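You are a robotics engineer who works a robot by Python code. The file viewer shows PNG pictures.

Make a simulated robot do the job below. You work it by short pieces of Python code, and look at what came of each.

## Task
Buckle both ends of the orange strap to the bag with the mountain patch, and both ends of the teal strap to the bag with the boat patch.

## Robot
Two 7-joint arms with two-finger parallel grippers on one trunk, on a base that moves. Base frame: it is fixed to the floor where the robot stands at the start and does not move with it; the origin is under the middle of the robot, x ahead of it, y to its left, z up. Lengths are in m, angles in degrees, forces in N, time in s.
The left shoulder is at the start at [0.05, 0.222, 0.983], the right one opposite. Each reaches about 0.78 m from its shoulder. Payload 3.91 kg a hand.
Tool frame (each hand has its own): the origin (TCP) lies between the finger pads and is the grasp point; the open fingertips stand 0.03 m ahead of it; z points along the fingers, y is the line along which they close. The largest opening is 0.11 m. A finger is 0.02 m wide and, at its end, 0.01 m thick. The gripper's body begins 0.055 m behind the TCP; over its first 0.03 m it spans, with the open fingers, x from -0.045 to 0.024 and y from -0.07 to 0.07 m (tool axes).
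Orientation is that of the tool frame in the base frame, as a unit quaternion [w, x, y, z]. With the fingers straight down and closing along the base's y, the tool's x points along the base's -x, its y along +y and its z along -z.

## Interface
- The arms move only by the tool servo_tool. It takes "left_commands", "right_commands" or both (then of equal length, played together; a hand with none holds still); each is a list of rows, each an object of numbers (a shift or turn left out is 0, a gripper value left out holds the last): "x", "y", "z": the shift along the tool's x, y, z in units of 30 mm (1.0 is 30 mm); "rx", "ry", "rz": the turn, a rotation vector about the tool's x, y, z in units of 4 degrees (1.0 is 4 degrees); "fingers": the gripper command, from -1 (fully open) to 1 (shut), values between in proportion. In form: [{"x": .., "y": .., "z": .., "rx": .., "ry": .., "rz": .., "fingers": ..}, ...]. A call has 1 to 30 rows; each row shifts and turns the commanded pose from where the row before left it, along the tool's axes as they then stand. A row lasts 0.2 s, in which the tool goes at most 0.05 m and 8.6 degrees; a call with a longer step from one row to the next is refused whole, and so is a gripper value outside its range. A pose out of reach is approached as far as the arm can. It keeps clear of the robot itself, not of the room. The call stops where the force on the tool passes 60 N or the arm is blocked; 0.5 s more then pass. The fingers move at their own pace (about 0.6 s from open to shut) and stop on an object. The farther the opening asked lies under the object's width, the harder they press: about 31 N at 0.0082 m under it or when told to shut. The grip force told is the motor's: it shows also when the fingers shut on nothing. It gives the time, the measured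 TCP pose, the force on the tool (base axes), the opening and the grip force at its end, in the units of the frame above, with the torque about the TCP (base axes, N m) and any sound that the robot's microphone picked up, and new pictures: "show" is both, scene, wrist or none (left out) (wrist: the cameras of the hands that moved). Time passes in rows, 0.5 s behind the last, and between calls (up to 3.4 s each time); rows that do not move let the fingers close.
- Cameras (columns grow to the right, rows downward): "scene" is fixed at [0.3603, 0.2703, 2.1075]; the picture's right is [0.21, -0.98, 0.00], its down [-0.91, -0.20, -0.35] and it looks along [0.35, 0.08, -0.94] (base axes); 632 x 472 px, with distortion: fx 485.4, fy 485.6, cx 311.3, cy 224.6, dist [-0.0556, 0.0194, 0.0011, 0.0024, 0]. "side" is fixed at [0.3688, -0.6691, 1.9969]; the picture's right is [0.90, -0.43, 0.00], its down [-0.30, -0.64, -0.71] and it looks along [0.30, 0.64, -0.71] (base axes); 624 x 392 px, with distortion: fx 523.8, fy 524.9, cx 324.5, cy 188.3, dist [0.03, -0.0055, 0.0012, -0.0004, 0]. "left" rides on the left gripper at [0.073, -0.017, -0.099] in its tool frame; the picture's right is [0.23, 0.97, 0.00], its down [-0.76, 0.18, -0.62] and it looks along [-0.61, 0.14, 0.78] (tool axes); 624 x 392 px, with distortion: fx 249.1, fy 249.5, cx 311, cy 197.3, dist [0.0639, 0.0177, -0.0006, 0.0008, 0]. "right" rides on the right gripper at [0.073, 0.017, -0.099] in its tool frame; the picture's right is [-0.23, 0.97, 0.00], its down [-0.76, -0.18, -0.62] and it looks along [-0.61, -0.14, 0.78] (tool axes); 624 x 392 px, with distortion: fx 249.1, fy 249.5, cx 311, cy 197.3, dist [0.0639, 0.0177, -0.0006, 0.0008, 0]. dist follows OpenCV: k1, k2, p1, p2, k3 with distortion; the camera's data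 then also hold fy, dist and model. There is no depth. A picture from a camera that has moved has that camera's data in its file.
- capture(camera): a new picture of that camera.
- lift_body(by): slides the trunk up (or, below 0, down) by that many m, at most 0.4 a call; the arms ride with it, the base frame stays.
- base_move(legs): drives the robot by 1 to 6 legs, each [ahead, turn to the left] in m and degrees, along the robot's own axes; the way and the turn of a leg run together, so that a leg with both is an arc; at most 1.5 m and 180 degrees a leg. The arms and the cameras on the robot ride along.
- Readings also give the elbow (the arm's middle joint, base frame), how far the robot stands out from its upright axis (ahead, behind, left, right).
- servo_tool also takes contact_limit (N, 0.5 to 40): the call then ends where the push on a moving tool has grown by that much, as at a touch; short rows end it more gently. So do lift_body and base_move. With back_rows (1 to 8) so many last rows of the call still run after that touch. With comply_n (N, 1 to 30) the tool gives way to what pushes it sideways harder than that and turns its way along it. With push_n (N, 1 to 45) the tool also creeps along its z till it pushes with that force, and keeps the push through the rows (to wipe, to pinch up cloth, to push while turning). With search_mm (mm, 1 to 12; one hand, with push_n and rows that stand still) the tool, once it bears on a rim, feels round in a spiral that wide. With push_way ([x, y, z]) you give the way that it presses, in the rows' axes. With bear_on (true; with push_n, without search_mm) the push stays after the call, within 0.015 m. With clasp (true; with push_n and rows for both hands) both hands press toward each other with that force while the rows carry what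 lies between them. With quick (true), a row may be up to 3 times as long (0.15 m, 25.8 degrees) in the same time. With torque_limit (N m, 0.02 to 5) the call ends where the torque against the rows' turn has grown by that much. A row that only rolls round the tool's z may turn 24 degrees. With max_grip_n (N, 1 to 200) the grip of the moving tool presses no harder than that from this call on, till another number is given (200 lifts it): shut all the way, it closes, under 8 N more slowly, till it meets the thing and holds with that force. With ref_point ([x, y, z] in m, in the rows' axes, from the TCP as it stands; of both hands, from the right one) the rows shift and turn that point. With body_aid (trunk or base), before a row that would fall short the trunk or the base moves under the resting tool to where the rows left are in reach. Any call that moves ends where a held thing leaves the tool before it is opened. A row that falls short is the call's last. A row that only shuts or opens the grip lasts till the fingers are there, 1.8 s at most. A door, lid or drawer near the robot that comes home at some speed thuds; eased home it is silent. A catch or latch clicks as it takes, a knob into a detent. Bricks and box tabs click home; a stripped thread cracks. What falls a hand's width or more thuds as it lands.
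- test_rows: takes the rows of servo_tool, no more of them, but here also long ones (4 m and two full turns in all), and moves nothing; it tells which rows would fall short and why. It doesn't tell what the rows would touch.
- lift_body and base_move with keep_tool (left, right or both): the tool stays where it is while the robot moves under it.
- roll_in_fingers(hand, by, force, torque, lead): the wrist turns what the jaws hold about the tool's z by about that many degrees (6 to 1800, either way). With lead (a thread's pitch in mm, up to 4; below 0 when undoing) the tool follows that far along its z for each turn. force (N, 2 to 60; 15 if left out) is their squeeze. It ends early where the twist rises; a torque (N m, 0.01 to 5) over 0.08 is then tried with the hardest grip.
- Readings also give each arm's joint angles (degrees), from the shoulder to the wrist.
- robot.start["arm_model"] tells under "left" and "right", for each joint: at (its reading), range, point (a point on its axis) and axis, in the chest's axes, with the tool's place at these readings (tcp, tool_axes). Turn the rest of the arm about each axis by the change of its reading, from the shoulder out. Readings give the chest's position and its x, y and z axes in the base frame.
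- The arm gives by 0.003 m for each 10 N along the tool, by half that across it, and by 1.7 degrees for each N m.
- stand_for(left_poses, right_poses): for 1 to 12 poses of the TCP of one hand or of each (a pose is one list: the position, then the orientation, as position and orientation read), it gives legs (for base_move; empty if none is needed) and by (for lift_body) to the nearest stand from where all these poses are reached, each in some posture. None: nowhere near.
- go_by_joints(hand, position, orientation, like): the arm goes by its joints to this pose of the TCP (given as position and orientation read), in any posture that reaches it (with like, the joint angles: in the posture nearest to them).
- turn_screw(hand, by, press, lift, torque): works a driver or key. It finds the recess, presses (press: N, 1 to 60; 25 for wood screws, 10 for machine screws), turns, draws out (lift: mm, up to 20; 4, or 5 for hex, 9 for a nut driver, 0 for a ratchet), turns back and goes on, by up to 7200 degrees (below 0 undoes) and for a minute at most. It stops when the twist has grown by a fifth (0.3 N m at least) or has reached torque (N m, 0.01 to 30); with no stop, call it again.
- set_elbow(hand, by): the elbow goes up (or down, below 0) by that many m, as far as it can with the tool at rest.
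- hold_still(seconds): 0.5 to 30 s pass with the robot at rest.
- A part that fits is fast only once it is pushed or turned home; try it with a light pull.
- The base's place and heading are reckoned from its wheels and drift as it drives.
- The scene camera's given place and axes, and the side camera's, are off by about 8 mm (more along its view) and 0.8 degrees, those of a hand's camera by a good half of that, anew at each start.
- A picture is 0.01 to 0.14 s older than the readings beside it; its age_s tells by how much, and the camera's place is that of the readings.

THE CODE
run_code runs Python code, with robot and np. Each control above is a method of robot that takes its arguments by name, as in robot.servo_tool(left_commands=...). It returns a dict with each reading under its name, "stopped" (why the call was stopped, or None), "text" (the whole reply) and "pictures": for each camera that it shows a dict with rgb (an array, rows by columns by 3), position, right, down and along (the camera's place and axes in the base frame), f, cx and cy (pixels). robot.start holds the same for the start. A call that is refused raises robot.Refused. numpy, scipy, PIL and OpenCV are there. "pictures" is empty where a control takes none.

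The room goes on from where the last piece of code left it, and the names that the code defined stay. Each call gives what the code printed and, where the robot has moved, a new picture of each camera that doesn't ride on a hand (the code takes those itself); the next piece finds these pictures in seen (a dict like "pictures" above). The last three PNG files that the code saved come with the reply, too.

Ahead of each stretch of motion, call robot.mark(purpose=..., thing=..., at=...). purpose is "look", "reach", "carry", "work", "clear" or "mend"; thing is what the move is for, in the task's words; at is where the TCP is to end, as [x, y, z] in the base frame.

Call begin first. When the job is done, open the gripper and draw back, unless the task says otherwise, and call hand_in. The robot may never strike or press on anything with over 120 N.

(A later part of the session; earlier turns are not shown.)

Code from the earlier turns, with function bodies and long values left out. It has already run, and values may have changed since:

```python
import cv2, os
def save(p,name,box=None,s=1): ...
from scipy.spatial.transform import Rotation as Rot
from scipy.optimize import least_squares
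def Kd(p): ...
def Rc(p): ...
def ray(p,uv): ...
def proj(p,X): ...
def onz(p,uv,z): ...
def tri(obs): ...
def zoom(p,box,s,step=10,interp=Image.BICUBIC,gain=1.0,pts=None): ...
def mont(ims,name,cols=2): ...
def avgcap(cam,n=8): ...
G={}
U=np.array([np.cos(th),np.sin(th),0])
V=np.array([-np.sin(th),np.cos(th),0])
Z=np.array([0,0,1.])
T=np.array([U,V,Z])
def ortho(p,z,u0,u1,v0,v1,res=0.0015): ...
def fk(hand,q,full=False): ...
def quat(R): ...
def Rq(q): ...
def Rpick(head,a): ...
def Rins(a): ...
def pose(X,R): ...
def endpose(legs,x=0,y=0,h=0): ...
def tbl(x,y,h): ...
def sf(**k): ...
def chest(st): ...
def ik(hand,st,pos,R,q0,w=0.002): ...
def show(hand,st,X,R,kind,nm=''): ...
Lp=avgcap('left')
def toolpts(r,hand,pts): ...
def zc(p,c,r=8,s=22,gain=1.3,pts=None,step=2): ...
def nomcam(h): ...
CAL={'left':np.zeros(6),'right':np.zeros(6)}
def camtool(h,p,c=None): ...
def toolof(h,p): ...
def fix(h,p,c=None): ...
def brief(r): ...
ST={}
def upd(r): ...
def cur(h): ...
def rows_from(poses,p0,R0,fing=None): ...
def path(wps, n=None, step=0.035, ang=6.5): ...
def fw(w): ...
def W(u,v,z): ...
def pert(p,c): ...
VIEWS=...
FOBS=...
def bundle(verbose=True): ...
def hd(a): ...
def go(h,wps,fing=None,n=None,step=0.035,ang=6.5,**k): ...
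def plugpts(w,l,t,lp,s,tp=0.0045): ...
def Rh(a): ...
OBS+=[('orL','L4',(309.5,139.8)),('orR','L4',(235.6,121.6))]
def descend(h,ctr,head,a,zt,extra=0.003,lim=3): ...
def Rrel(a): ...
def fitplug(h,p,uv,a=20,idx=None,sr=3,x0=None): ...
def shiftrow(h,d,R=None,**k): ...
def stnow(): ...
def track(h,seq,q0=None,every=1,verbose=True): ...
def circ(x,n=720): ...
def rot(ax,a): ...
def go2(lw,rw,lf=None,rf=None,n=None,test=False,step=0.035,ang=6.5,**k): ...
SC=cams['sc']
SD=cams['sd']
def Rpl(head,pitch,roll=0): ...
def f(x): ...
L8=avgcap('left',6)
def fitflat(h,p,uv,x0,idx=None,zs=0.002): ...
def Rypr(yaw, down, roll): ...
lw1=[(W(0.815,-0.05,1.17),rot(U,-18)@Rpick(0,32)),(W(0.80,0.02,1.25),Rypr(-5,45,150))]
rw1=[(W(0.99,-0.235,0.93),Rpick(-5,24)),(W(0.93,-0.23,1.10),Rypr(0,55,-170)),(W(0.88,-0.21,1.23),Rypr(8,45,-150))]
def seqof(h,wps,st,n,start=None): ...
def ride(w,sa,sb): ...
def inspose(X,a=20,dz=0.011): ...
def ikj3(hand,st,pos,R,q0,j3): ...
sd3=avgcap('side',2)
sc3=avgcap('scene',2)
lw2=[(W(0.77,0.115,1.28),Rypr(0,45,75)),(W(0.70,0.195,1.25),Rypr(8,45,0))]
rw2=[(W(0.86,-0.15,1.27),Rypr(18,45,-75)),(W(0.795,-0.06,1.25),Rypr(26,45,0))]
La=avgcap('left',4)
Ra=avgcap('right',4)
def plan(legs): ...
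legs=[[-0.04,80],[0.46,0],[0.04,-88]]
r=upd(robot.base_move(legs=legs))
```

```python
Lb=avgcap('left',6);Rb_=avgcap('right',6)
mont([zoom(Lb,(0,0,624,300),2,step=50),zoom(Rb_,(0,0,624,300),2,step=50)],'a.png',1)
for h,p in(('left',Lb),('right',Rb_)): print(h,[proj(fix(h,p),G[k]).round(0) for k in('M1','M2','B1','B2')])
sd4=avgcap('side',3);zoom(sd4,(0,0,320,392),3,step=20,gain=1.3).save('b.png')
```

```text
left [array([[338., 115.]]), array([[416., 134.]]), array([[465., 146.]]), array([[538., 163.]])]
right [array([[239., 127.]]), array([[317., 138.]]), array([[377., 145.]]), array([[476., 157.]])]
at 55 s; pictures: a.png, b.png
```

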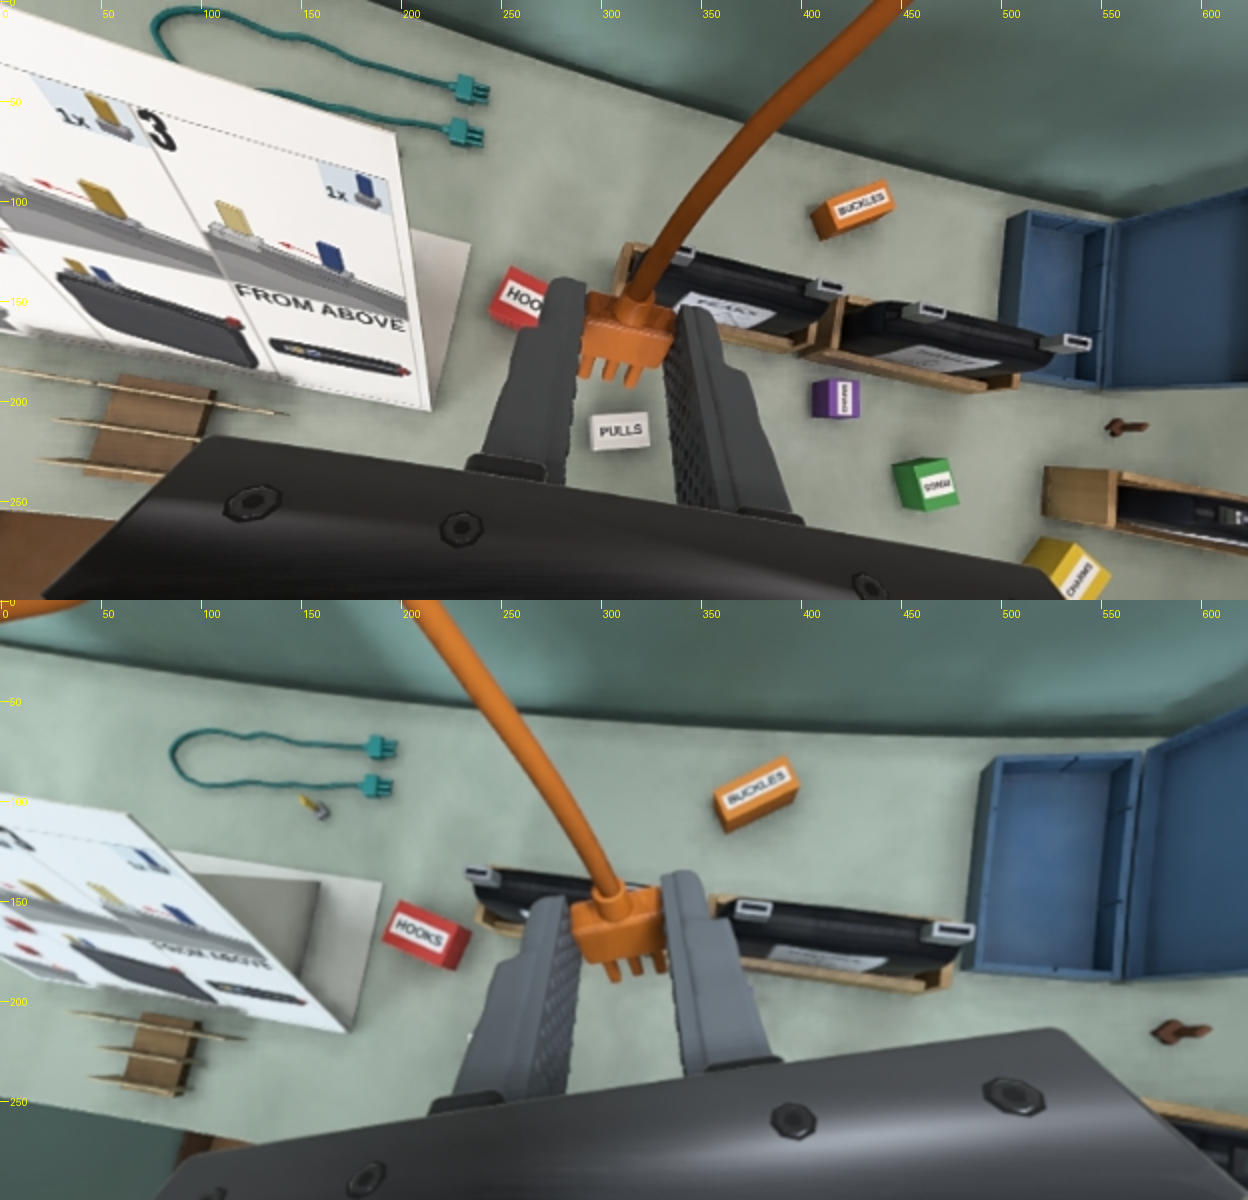

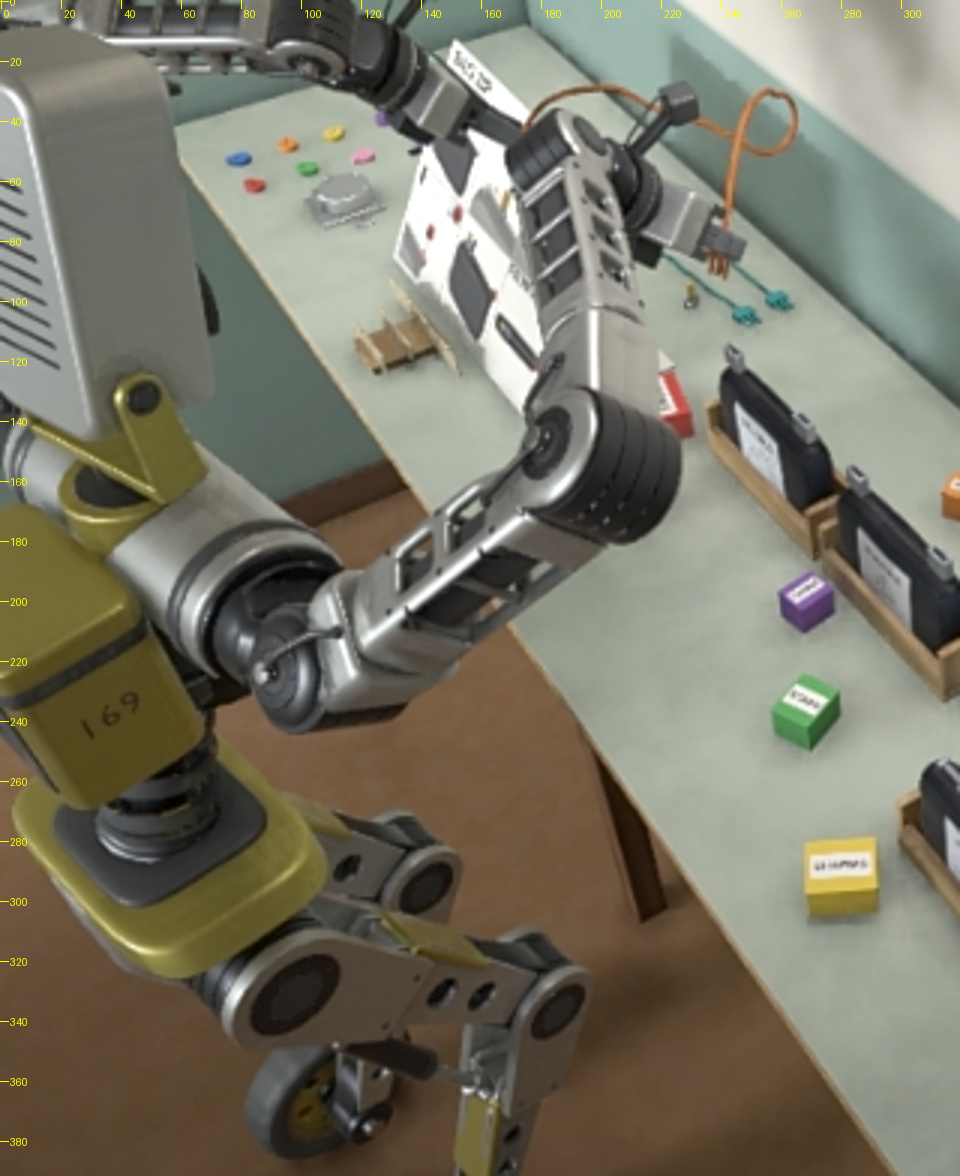

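```python
from scipy import ndimage as ndi
def slot(p,uv,r=14,up=6):
    a=p['rgb'].astype(float).mean(2);u,v=int(round(uv[0])),int(round(uv[1]))
    sub=cv2.resize(a[max(v-r,0):v+r,u-r:u+r].astype(np.float32),None,fx=up,fy=up,interpolation=cv2.INTER_CUBIC)
    c=np.array([(uv[1]-max(v-r,0)+.5)*up,(uv[0]-(u-r)+.5)*up]).astype(int)
    w=sub[c[0]-2*up:c[0]+2*up,c[1]-2*up:c[1]+2*up];lo=w.min();i=np.unravel_index(w.argmin(),w.shape);c=c+np.array(i)-2*up
    best=None
    for t in np.linspace(lo+5,lo+0.5*(np.percentile(sub,97)-lo),12):
        lab,_=ndi.label(sub<t);m=lab==lab[c[0],c[1]]
        if m[0].any() or m[-1].any() or m[:,0].any() or m[:,-1].any():break
        best=m
    if best is None:return None
    y,x=ndi.center_of_mass(best);return (round((x+.5)/up-.5+u-r,2),round((y+.5)/up-.5+max(v-r,0),2))
new=[('M2','Lb',slot(Lb,(415,143))),('B1','Lb',slot(Lb,(465,154))),('B2','Lb',slot(Lb,(538,171))),('M1','Rb',slot(Rb_,(238,136))),('B1','Rb',slot(Rb_,(376,153))),('B2','Rb',slot(Rb_,(476,165)))]
print(new)
mont([zoom(Lb,(215,25,255,80),9,step=5),zoom(Rb_,(170,60,210,105),9,step=5),zoom(Lb,(320,110,360,140),9,step=5),zoom(Rb_,(140,85,180,120),9,step=5)],'a.png',4)
```

```text
[('M2', 'Lb', (np.float64(415.56), np.float64(142.54))), ('B1', 'Lb', (np.float64(466.22), np.float64(154.4))), ('B2', 'Lb', (np.float64(538.62), np.float64(170.48))), ('M1', 'Rb', (np.float64(237.62), np.float64(135.62))), ('B1', 'Rb', (np.float64(376.49), np.float64(153.17))), ('B2', 'Rb', (np.float64(476.88), np.float64(164.68)))]
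at 55 s; pictures: a.png
```

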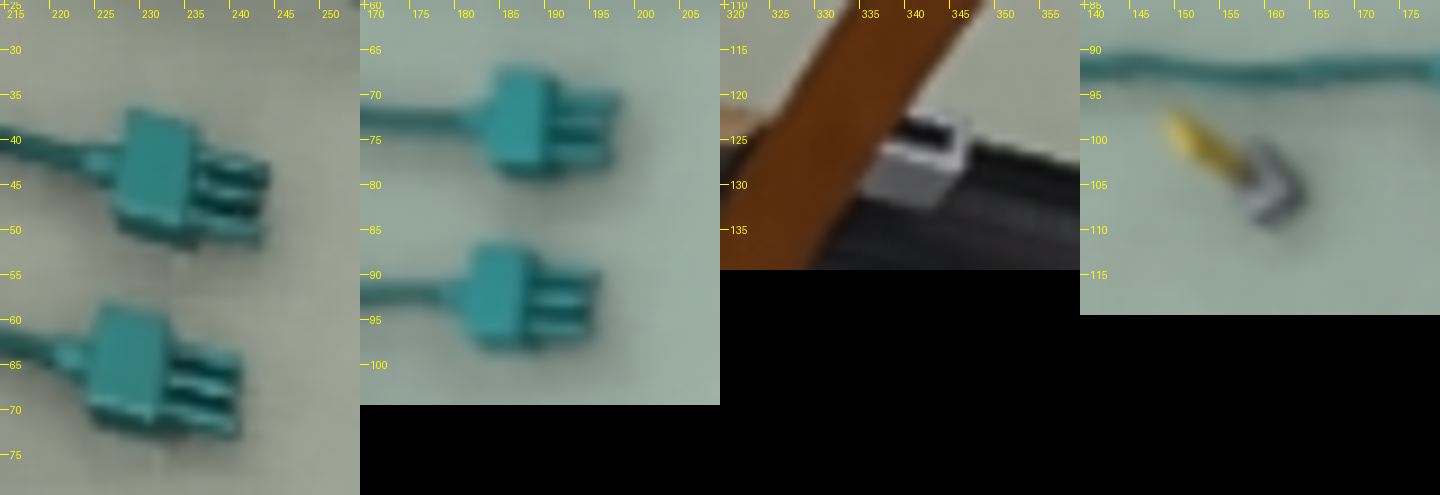

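```python
import inspect
SIG={1:(.003,.4),2:(.003,.4),3:(.008,.8),4:(.015,1.5),5:(.015,1.5),6:(.015,1.5),7:(.015,1.5),8:(.015,1.5)}
ZP={'orL':0.8105,'orR':0.8105,'tealNear':0.8105,'tealFar':0.8105,'cornerFarR':0.8005}
def driftT(d):
    o=np.array([0.3,0,0]);R=Rot.from_euler('z',d[2]).as_matrix();return R,o+np.array([d[0],d[1],0])-R@o
def bundle(verbose=True):
    names=sorted({o[0] for o in OBS});hv=[k for k,v in VIEWS.items() if v[0] in('left','right')]
    stands=sorted({VIEWS[k][2] for k in hv});sg_=np.array([[SIG[s][0],SIG[s][0],np.radians(SIG[s][1])] for s in stands])
    byv={k:([names.index(o[0]) for o in OBS if o[1]==k],np.array([o[2] for o in OBS if o[1]==k],float)) for k in VIEWS}
    def unpack(x):
        c=x[:24].reshape(4,6);i=24;pv=x[i:i+6*len(hv)].reshape(-1,6);i+=6*len(hv);sv=x[i:i+3*len(stands)].reshape(-1,3);i+=3*len(stands)
        cams={}
        for k,(t,p,s) in VIEWS.items():
            if t=='scene':cams[k]=pert(p,c[0])
            elif t=='side':cams[k]=pert(p,c[1])
            else:
                q=pert(fix(t,p,c[2 if t=='left' else 3]),pv[hv.index(k)])
                d=sv[:stands.index(s)+1].sum(0);R,tt=driftT(d)
                cams[k]=pert(q,np.r_[R@q['position']+tt-q['position'],0,0,d[2]])
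        return c,pv,sv,x[i:].reshape(-1,3),cams
    def f(x):
        c,pv,sv,X,cams=unpack(x);res=[]
        for k,(ii,uv) in byv.items():
            if ii: res.append(((proj(cams[k],X[ii])-uv)/0.4).ravel())
        for j,h in ((2,'left'),(3,'right')):
            res.append(((proj(camtool(h,Lp,c[j]),np.array([o[0] for o in FOBS[h]],float))-np.array([o[1] for o in FOBS[h]]))/0.7).ravel())
        res+=[(c[:2,:3]/0.008).ravel(),(c[:2,3:]/np.radians(.6)).ravel(),(c[2:,:3]/0.003).ravel(),(c[2:,3:]/np.radians(.35)).ravel(),(pv[:,:3]/0.001).ravel(),(pv[:,3:]/np.radians(.15)).ravel(),(sv/sg_).ravel(),np.array([(X[names.index(k)][2]-z)/0.0015 for k,z in ZP.items()])]
        return np.concatenate(res)
    X0=np.array([G[n] for n in names])
    s=least_squares(f,np.r_[np.zeros(24+6*len(hv)+3*len(stands)),X0.ravel()],x_scale=0.003,max_nfev=12)
    c,pv,sv,X,cams=unpack(s.x)
    R,tt=driftT(sv.sum(0));O={n:R.T@(x-tt) for n,x in zip(names,X)}
    if verbose:
        print('cost',round(s.cost*2,1),'dof',len(s.fun)-len(s.x))
        for i in range(4):print((c[i,:3]*1000).round(1),np.degrees(c[i,3:]).round(2))
        print('drift',(sv*[1000,1000,57.3]).round(1).tolist())
        for n,x in zip(names,X):print(n,(T@x).round(4),'odo',(T@O[n]).round(4))
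    return c,dict(zip(names,X)),cams,O,(R,tt)
FOBS['right']+=[([.01,-.02,.03],(269.9,149.5)),([.01,.02,.03],(342.5,134.3))]
VIEWS.update(Lb=('left',Lb,4),Rb=('right',Rb_,4),La=('left',La,3),Ra=('right',Ra,3))
OBS+=new+[('tealFar','Lb',(232,43.6)),('tealNear','Lb',(228.5,64.6)),('tealFar','Rb',(187,72.3)),('tealNear','Rb',(184.8,91.6))]
n2=[('M1','La',slot(La,(80,55),r=18)),('M2','La',slot(La,(190,97))),('B1','La',slot(La,(252,124))),('M2','Ra',slot(Ra,(113,129))),('B1','Ra',slot(Ra,(161,143))),('B2','Ra',slot(Ra,(232,163)))]
print(n2);OBS+=[o for o in n2 if o[2] is not None]
c,X,cams,O,DR=bundle()
r=upd(robot.lift_body(by=-0.13));brief(r)
Lc=avgcap('left',6);Rc_=avgcap('right',6)
mont([zoom(Lc,(0,0,624,300),2,step=50),zoom(Rc_,(0,0,624,300),2,step=50)],'a.png',1)
```

```text
[('M1', 'La', (np.float64(81.45), np.float64(55.65))), ('M2', 'La', (np.float64(189.32), np.float64(98.11))), ('B1', 'La', (np.float64(252.16), np.float64(121.97))), ('M2', 'Ra', (np.float64(112.6), np.float64(128.66))), ('B1', 'Ra', (np.float64(159.87), np.float64(142.54))), ('B2', 'Ra', (np.float64(229.93), np.float64(162.81)))]
cost 57.3 dof 106
[ 4.2 -0.1 -8.4] [ 0.61 -0.1  -0.07]
[  4.5  -1.6 -11.5] [ 0.02  0.23 -0.03]
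[-0.3 -1.1  2.1] [ 0.07 -0.25 -0.39]
[-2.7  0.1  3.2] [ 0.13 -0.27 -0.33]
drift [[-1.2, 0.2, -0.0], [-1.2, -0.8, 0.0], [3.1, -3.7, -0.4], [9.9, 8.5, 0.0]]
B1 [0.8261 0.281  0.9588] odo [0.8126 0.2825 0.9588]
B2 [0.8255 0.1378 0.9592] odo [0.8129 0.1393 0.9592]
M1 [0.8272 0.5252 0.9576] odo [0.8119 0.5267 0.9576]
M2 [0.8266 0.3806 0.9589] odo [0.8123 0.382  0.9589]
cornerFarR [ 1.0701 -0.4435  0.7998] odo [ 1.0617 -0.4402  0.7998]
orL [ 0.988  -0.2045  0.8106] odo [ 0.9779 -0.2018  0.8106]
orR [ 1.0033 -0.2512  0.8102] odo [ 0.9936 -0.2485  0.8102]
tealFar [1.0101 0.7661 0.8107] odo [0.993  0.7688 0.8107]
tealNear [0.9615 0.7638 0.81  ] odo [0.9445 0.7662 0.81  ]
stopped None t 57.0
left uvz [0.641  0.5917 1.1196] F [ 0.   0.7 -0.4] w 0.0261 g 30.7 q [150.1, 35.2, -117.8, 101.0, -75.6, 62.2, 50.3]
right uvz [0.7066 0.3258 1.1202] F [-0.2 -0.9 -0.1] w 0.0262 g 31.3 q [145.2, 38.8, -111.2, 101.3, -82.9, 70.4, 55.4]
base (np.float64(0.191), np.float64(0.358), 13.3) chest [0.1214, 0.3882, 1.0027] out [0.524, 0.293, 0.45, 0.464]
at 57 s; pictures: scene, side, a.png
```

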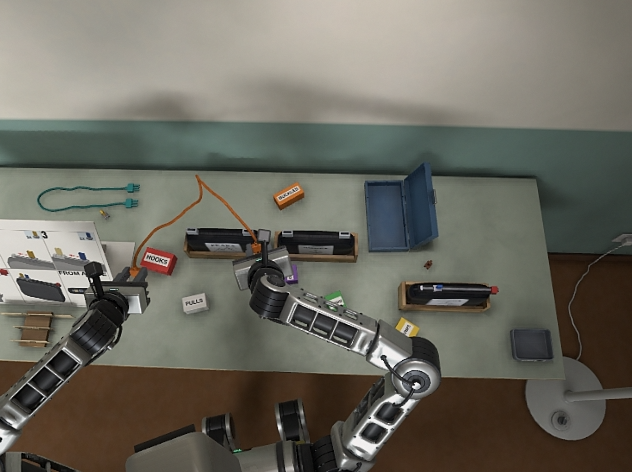

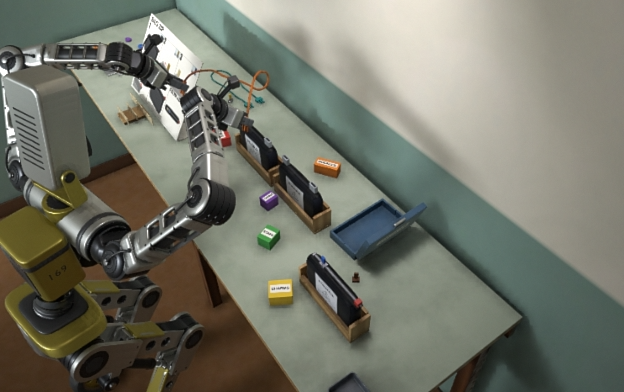

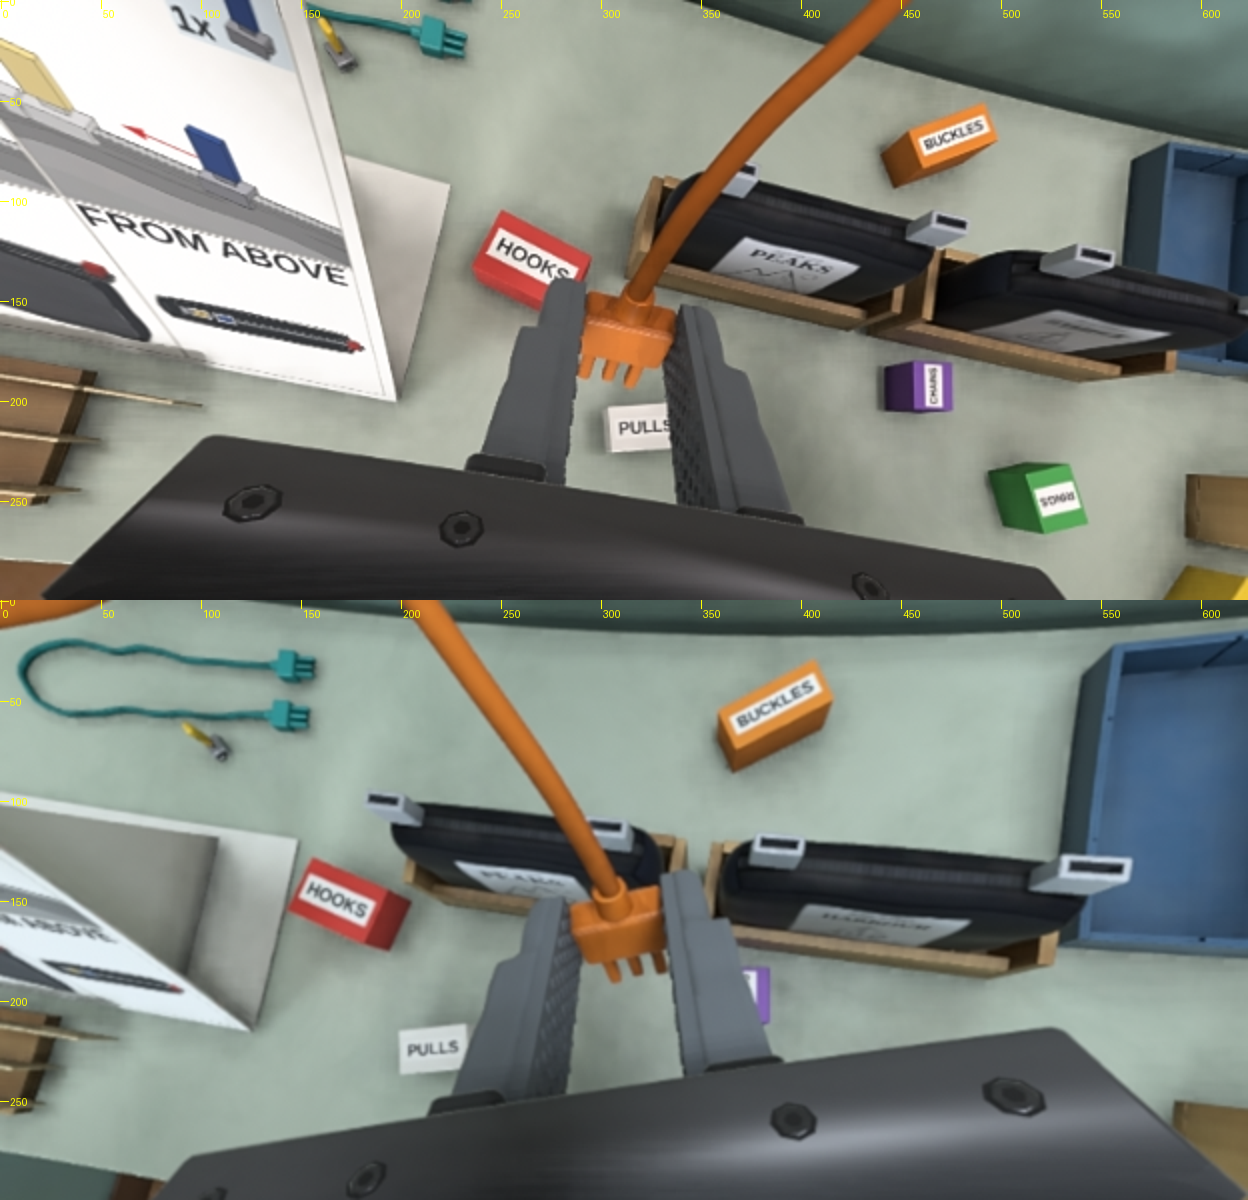

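```python
VIEWS.update(Lc=('left',Lc,4),Rc=('right',Rc_,4))
n2=[('M2','Lc',slot(Lc,(474,110),r=18)),('B1','Lc',slot(Lc,(547,128),r=18)),('M1','Rc',slot(Rc_,(191,99),r=16)),('B1','Rc',slot(Rc_,(389,121),r=18)),('B2','Rc',slot(Rc_,(547,132),r=22))]
print(n2);OBS+=[o for o in n2 if o[2] is not None]
G.update(X);c,X,cams,O,DR=bundle();CAL['left']=c[2];CAL['right']=c[3]
mont([zoom(Lc,(275,130,355,200),9,step=5),zoom(Rc_,(270,128,350,198),9,step=5),zoom(L8,(275,130,355,200),9,step=5),zoom(Ra,(270,128,350,198),9,step=5)],'a.png')
```

```text
[('M2', 'Lc', (np.float64(475.2), np.float64(110.59))), ('B1', 'Lc', (np.float64(547.59), np.float64(127.1))), ('M1', 'Rc', (np.float64(191.19), np.float64(99.48))), ('B1', 'Rc', (np.float64(389.18), np.float64(121.33))), ('B2', 'Rc', (np.float64(547.66), np.float64(133.32)))]
cost 57.9 dof 116
[ 4.2  0.1 -8. ] [ 0.62 -0.1  -0.08]
[  4.6  -1.8 -11.9] [ 0.04  0.23 -0.03]
[-0.3 -1.1  2.1] [ 0.06 -0.25 -0.38]
[-2.8  0.1  3.1] [ 0.14 -0.26 -0.35]
drift [[-1.2, 0.2, -0.0], [-1.3, -0.8, 0.0], [3.1, -3.4, -0.4], [10.1, 8.3, 0.1]]
B1 [0.8263 0.2813 0.9586] odo [0.8127 0.2825 0.9586]
B2 [0.8256 0.138  0.959 ] odo [0.8129 0.1392 0.959 ]
M1 [0.8275 0.5256 0.9574] odo [0.8122 0.5268 0.9574]
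M2 [0.8268 0.3809 0.9586] odo [0.8125 0.3821 0.9586]
cornerFarR [ 1.07   -0.4434  0.7998] odo [ 1.0613 -0.4405  0.7998]
orL [ 0.988  -0.2044  0.8106] odo [ 0.9777 -0.202   0.8106]
orR [ 1.0033 -0.2512  0.8102] odo [ 0.9933 -0.2487  0.8102]
tealFar [1.0103 0.7665 0.8106] odo [0.9933 0.7689 0.8106]
tealNear [0.9617 0.7642 0.8099] odo [0.9448 0.7663 0.8099]
at 57 s; pictures: a.png
```

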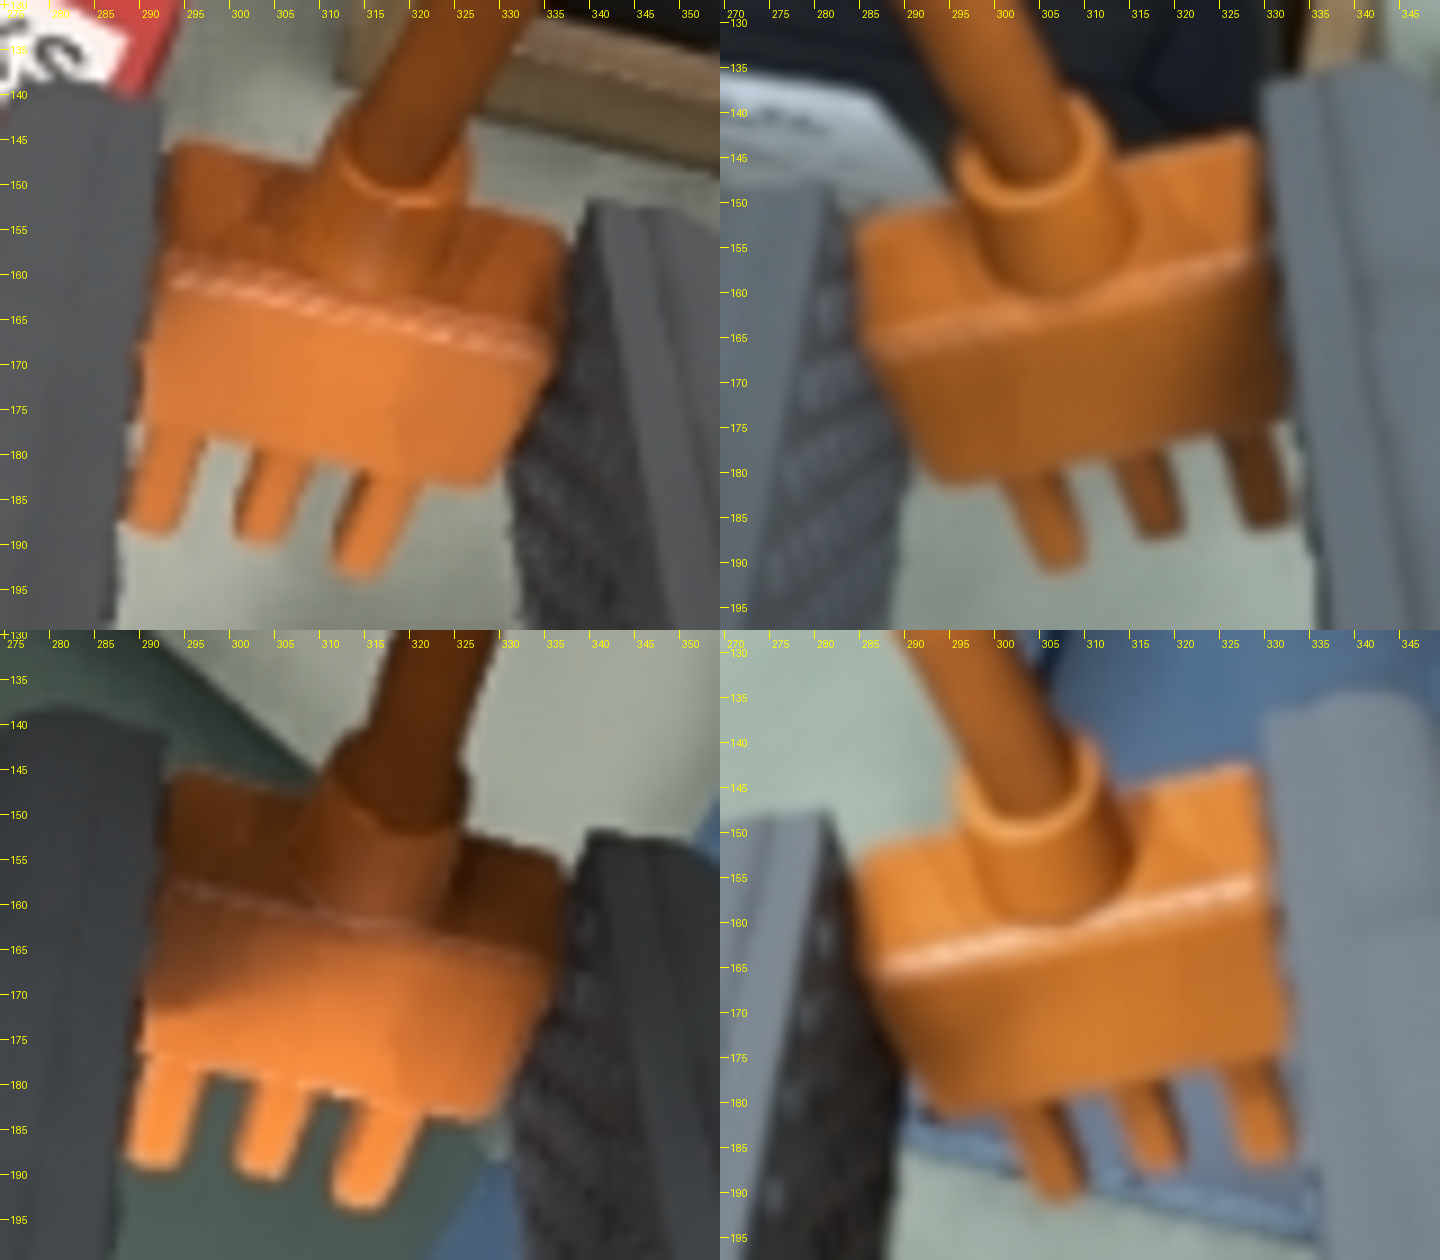

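```python
HP={}
HP['left']=fitplug('left',Lc,[(337,167.6),(328.3,185),(293,144.3),(338,155),(291.5,189.3),(314.3,193.9)],a=20,idx=[1,2,4,5,6,7],sr=0.6)
HP['right']=fitplug('right',Rc_,[(284.8,165.8),(293.2,182.8),(284,151.8),(329.6,141.7),(307,191.5),(330,186.9)],a=21,idx=[0,3,4,5,6,7],sr=0.6)
LT=0.0173/2+0.0172
def tgtpose(h,sock,gap,yaw=0,lean=0):
    # plug axes in base: prongs down, top face toward the robot
    Rp_=rot(Z,yaw)@rot(V,lean)@np.array([-Z,-V,-U]).T
    pp,Rr=HP[h];Rt=Rp_@Rr.T
    return sock+gap*Z-Rp_[:,0]*LT-Rt@pp,Rt
def plugnow(h,p=None):
    pos,Rt=cur(h) if p is None else toolof(h,p);pp,Rr=HP[h];Rp_=Rt@Rr
    return pos+Rt@pp+Rp_[:,0]*LT,Rp_
YAW=np.degrees(np.arctan2(-(O['M1']-O['B2'])@U,(O['M1']-O['B2'])@V));print(YAW,np.linalg.det(np.array([-Z,-V,-U])))
tl=tgtpose('left',O['M1'],0.014,YAW);tr=tgtpose('right',O['M2']-0.045*V-0.035*U,0.06,YAW,10)
print(T@tl[0],(T@tl[1]).round(2),T@tr[0],(T@tr[1]).round(2))
lw=[(tl[0]+0.04*Z-0.04*U+0.012*V,rot(V,7)@tl[1]),tl]
go2(lw,[tr],test=True,step=0.025,ang=4)
robot.mark(purpose='carry',thing='first end of the orange strap to the mountain bag socket',at=[float(x) for x in tl[0]])
r=go2(lw,[tr],step=0.025,ang=4)
Ld=avgcap('left',6);Rd=avgcap('right',6)
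mont([zoom(Ld,(0,0,624,300),2,step=50),zoom(Rd,(0,0,624,300),2,step=50)],'a.png',1)
```

```text
plug in tool mm [-2.5 -0.  28.9] from tip, plug axes [ 2.  -0.   1.9] rot [ 0.4 -0.1 -0. ] rms 0.22 sig [0.7 0.2 1.1] [0.5 0.5 0.4]
plug in tool mm [-3.2 -0.  29. ] from tip, plug axes [ 2.6 -0.   2.1] rot [-0.6  0.2 -0.1] rms 0.26 sig [0.6 0.2 1.1] [0.5 0.5 0.4]
0.11177806669876837 1.0
[0.78592581 0.52652021 1.00948114] [[ 0.34  0.01  0.94]
 [ 0.   -1.    0.01]
 [ 0.94  0.   -0.34]] [0.75878588 0.33732467 1.06182328] [[ 0.52 -0.01  0.86]
 [-0.   -1.   -0.01]
 [ 0.86  0.   -0.52]]
10 every row is in reach
stopped None t 60.0
left uvz [0.7848 0.525  1.0088] F [ 0.5  0.4 -1.9] w 0.0261 g 31.3 q [126.6, 16.8, -124.9, 94.6, -137.1, 43.8, 100.1]
right uvz [0.7582 0.3365 1.0609] F [ 1.5 -0.4  0.4] w 0.0262 g 30.9 q [140.3, 28.7, -122.1, 105.3, -109.8, 69.9, 91.5]
base (np.float64(0.191), np.float64(0.358), 13.3) chest [0.1214, 0.3882, 1.0027] out [0.65, 0.293, 0.361, 0.419]
left miss [-0.1 -1.5 -0.3] 0.1 elb [0.41 0.71 1.17]
right miss [-0.1 -1.  -0.4] 0.2 elb [0.5  0.07 1.2 ]
at 60 s; pictures: scene, side, a.png
```

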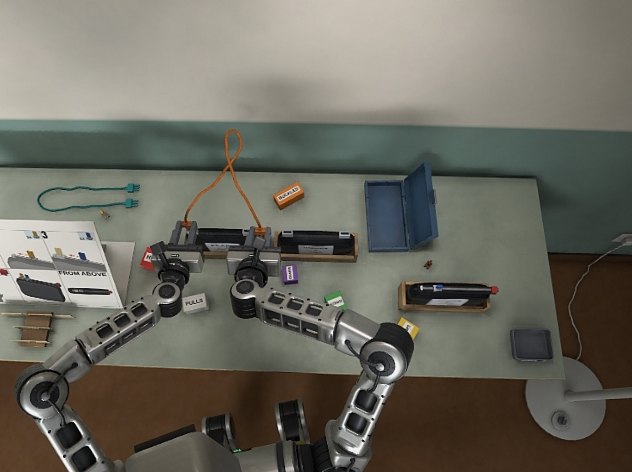

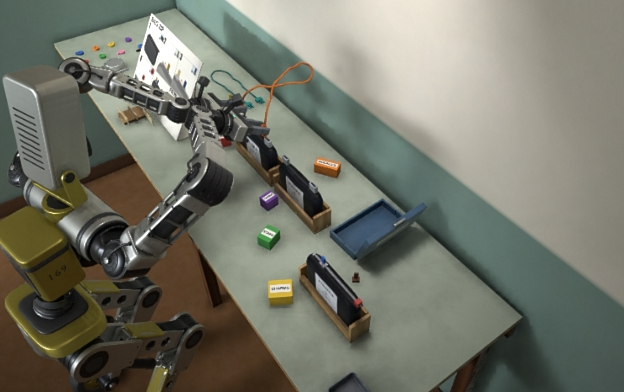

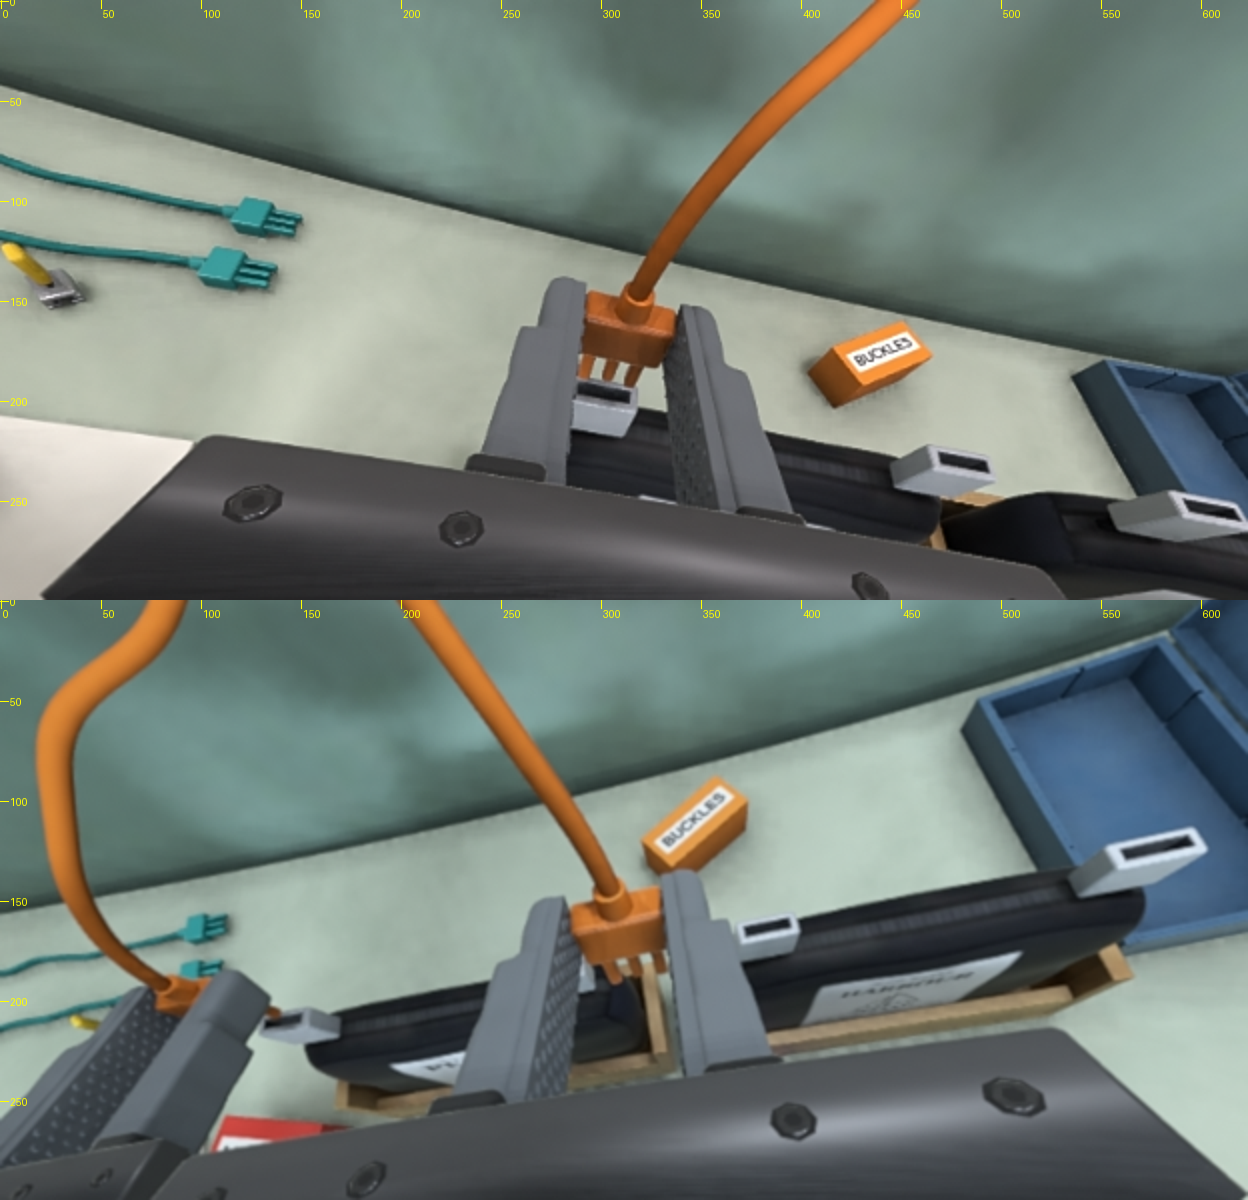

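```python
SW,STK,SLW,SLT,SH=0.0262,0.0108,0.0208,0.0056,0.022
def sockpts(w=SW,t=STK,lw=SLW,lt=SLT,hh=SH):
    # order: far-left, far-right, near-right, near-left (outer), same (slot), near-right & near-left bottom
    o=[[t/2,w/2,0],[t/2,-w/2,0],[-t/2,-w/2,0],[-t/2,w/2,0]];s=[[lt/2,lw/2,0],[lt/2,-lw/2,0],[-lt/2,-lw/2,0],[-lt/2,lw/2,0]]
    return np.array(o+s+[[-t/2,-w/2,-hh],[-t/2,w/2,-hh]])
def sk(X,yaw=0): return X+sockpts()@Rh(yaw).T
tipL,RpL=plugnow('left',Ld)
prong=np.array([tipL+RpL@[0,sy*0.0078,sz*0.00225] for sy in(-1,1) for sz in(-1,1)])
fl=fix('left',Ld);fr=fix('right',Rd)
mont([zoom(Ld,(278,172,330,224),14,step=5,pts=proj(fl,sk(O['M1']))),zoom(Rd,(118,186,170,238),14,step=5,pts=np.r_[proj(fr,sk(O['M1'])),proj(fr,prong)]),zoom(Ld,(440,210,505,255),11,step=5,pts=proj(fl,sk(O['M2']))),zoom(Rd,(360,145,412,190),14,step=5,pts=proj(fr,sk(O['B1'])))],'a.png')
print(T@(tipL-O['M1']))
```

```text
[-0.00022761 -0.00169959  0.01366976]
at 60 s; pictures: a.png
```

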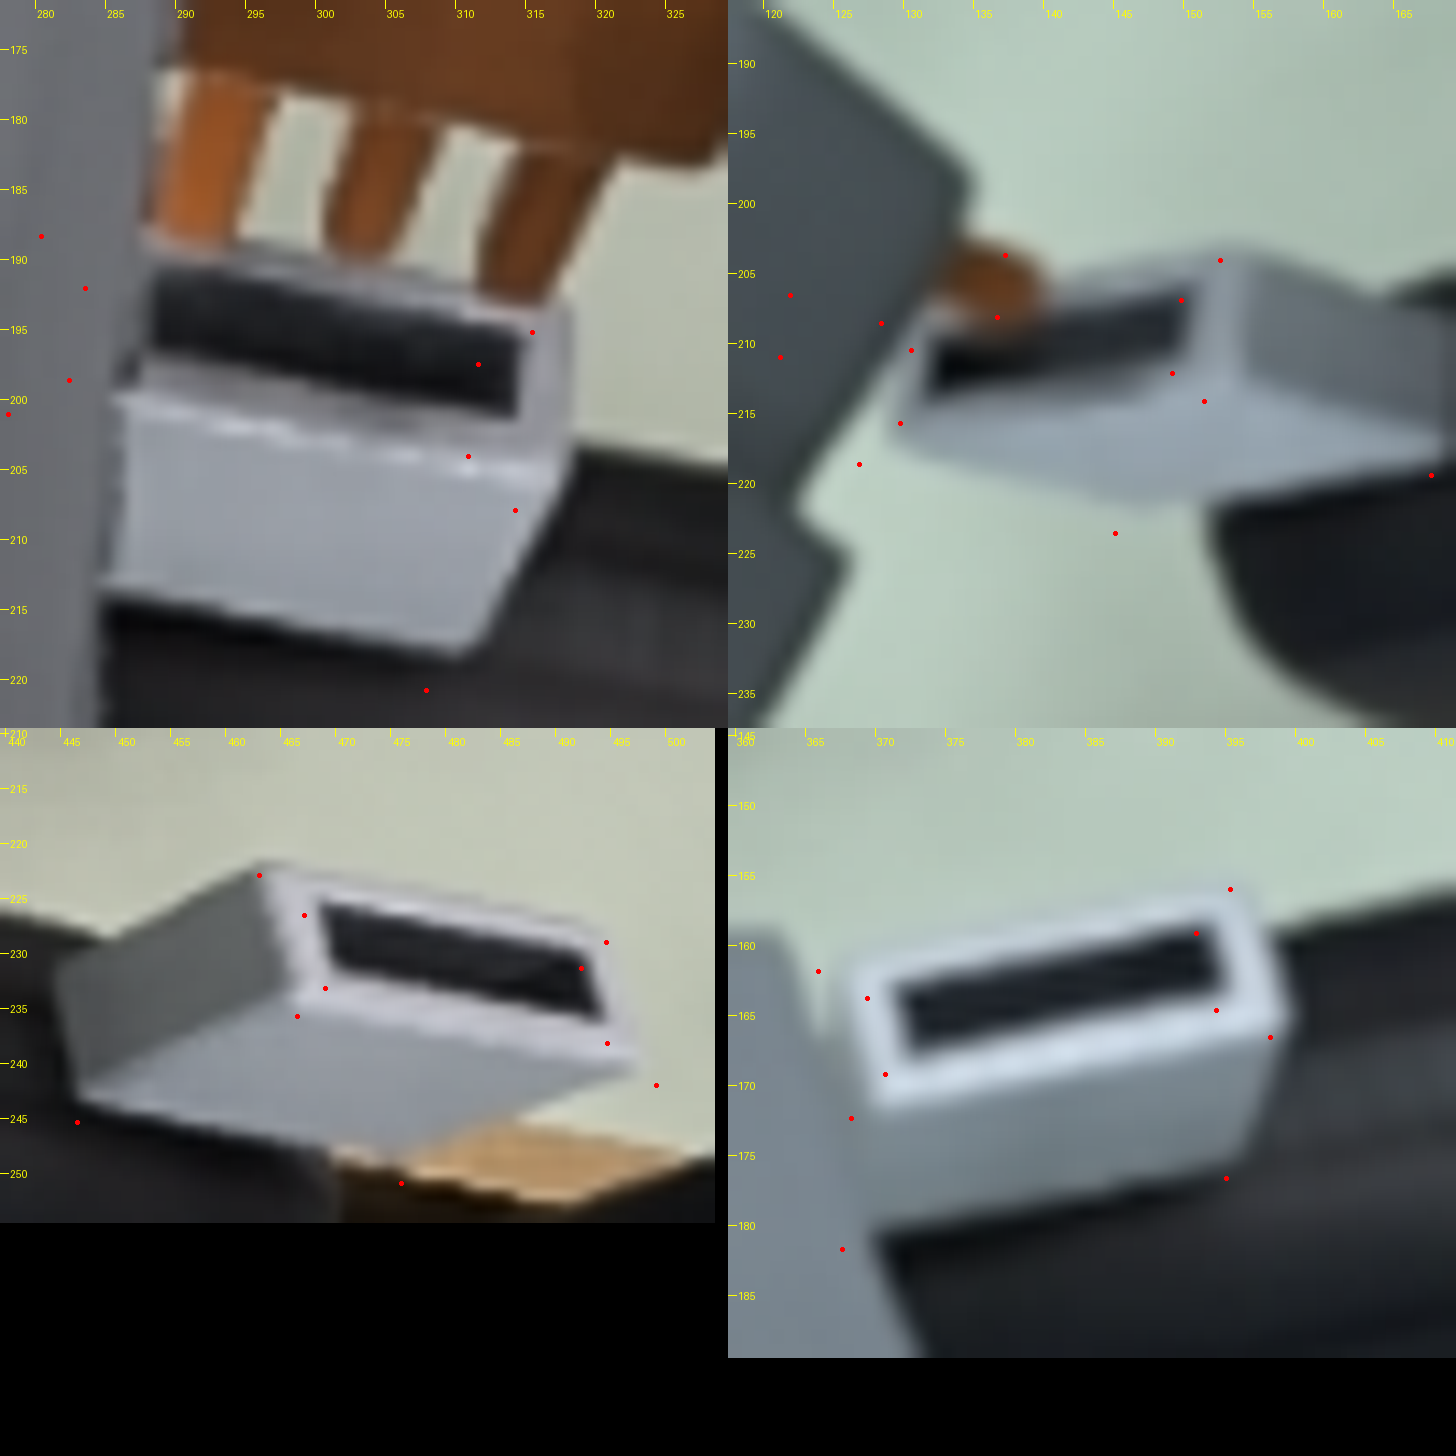

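```python
oM1=[(287.9,190.0),(314.8,194.8),(314.3,201.7),(287.6,196.7),(318.4,192.4),(317.8,205.3),(310.6,218.7)];iM1=[4,5,6,7,1,2,8]
oM1r=[(132.2,209.3),(150.8,205.7),(150,211),(131.3,214.5),(154,202.6),(154.3,212.6)];iM1r=[4,5,6,7,1,2]
oM2=[(463,221.3),(493.5,227.4),(497.8,240.6),(466.3,234),(468.3,225.3),(492.3,230.2),(494.8,236.6),(469.8,231.6),(446.7,243.5)];iM2=[0,1,2,3,4,5,6,7,9]
oB1=[(367.7,160.4),(396.7,155),(399.8,165.5),(370,171.4),(370.9,162.8),(393.8,158),(395.5,163.3),(372.4,168.2),(396.3,175.2),(369.8,180.5)]
def f(x):
    M=sockpts(*x[:5]);Rk=Rh(x[5]).T;A=O['M1']+x[6:9]@T;B=O['M2']+x[9:12]@T;C=O['B1']+x[12:15]@T
    frr=pert(fr,np.r_[x[15:18],0,0,0])
    tipc=tipL+RpL@[0,0.0078,0]
    return np.r_[(proj(fl,A+M[iM1]@Rk)-oM1).ravel()/.4,(proj(frr,A+M[iM1r]@Rk)-oM1r).ravel()/.5,(proj(fl,B+M[iM2]@Rk)-oM2).ravel()/.4,(proj(frr,C+M@Rk)-oB1).ravel()/.4,(proj(frr,tipc)[0]-[138,206.3])/.7,
       x[6:15]/0.002,x[15:18]/0.002,(x[6:9]-x[9:12])/0.001,x[5]/0.5]
s=least_squares(f,np.r_[SW,STK,SLW,SLT,SH,0,np.zeros(12)],x_scale=[.001]*5+[1]+[.001]*12)
sg=np.sqrt(np.diag(np.linalg.inv(s.jac.T@s.jac)))
print((s.x[:5]*1000).round(2),s.x[5].round(2),(s.x[6:]*1000).round(1),s.fun.std(),(sg[6:9]*1000).round(1))
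SD5=s.x[:5].copy();A=O['M1']+s.x[6:9]@T;print('socket-tip mm',(T@(A-tipL)*1000).round(1))
print('prong tip width: ',[round(np.linalg.norm(onz(fl,a,tipL[2])-onz(fl,b,tipL[2])),4) for a,b in [((288.4,188.6),(316.5,194.2))]])
```

```text
[25.62 10.77 19.99  5.54 21.97] 0.1 [ 1.7 -2.3  1.4  1.4 -0.4 -0.1  1.6 -0.4  0.8  1.   1.1 -0.2] 0.8684326240176318 [0.3 0.1 0.5]
socket-tip mm [  1.9  -0.6 -12.2]
prong tip width:  [np.float64(0.0193)]
at 60 s; pictures: none, as the robot has not moved
```

```python
def nudge(h,d,n=2,**k):
    p,R=cur(h);r=upd(robot.servo_tool(**{h+'_commands':[shiftrow(h,d/n,R) for _ in range(n)]},**k));return r
def sockfit(h,p,uv,idx,gap,sgap=0.001):
    cam=fix(h,p);tip,Rp_=plugnow(h,p);M=sockpts(*SD5)
    s=least_squares(lambda x:np.r_[(proj(cam,tip+x[:3]@T+M[idx]@Rh(x[3]).T)-uv).ravel()/.4,(x[2]+gap)/sgap,(x[3]-YAW)/1.],[0,0,-gap,0],x_scale=[.001]*3+[1])
    print('socket-tip mm',(s.x[:3]*1000).round(1),'yaw',s.x[3].round(1),'rms',(s.fun.std()*.4).round(2),'plug axis',(T@Rp_[:,0]).round(3),'plug y',(T@Rp_[:,1]).round(3));return s.x[:3]@T
robot.mark(purpose='work',thing='buckle the first end of the orange strap',at=[float(x) for x in tl[0]-0.03*Z])
r=nudge('left',W(0.0019,-0.0006,-0.0097),3);brief(r)
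Le=avgcap('left',6);Re=avgcap('right',6)
mont([zoom(Le,(278,168,330,220),14,step=5,gain=1.3),zoom(Re,(118,186,170,238),14,step=5,gain=1.3)],'a.png')
```

```text
stopped None t 61.1
left uvz [0.7864 0.5249 1.0003] F [ 0.5  0.9 -0.9] w 0.0261 g 31.1 q [125.1, 16.7, -124.8, 94.4, -138.8, 44.1, 101.0]
right uvz [0.7578 0.3368 1.061 ] F [ 0.3 -0.4  0. ] w 0.0262 g 30.7 q [140.4, 28.7, -122.0, 105.3, -109.7, 69.9, 91.5]
base (np.float64(0.191), np.float64(0.358), 13.3) chest [0.1214, 0.3882, 1.0027] out [0.652, 0.293, 0.36, 0.419]
at 61 s; pictures: scene, side, a.png
```

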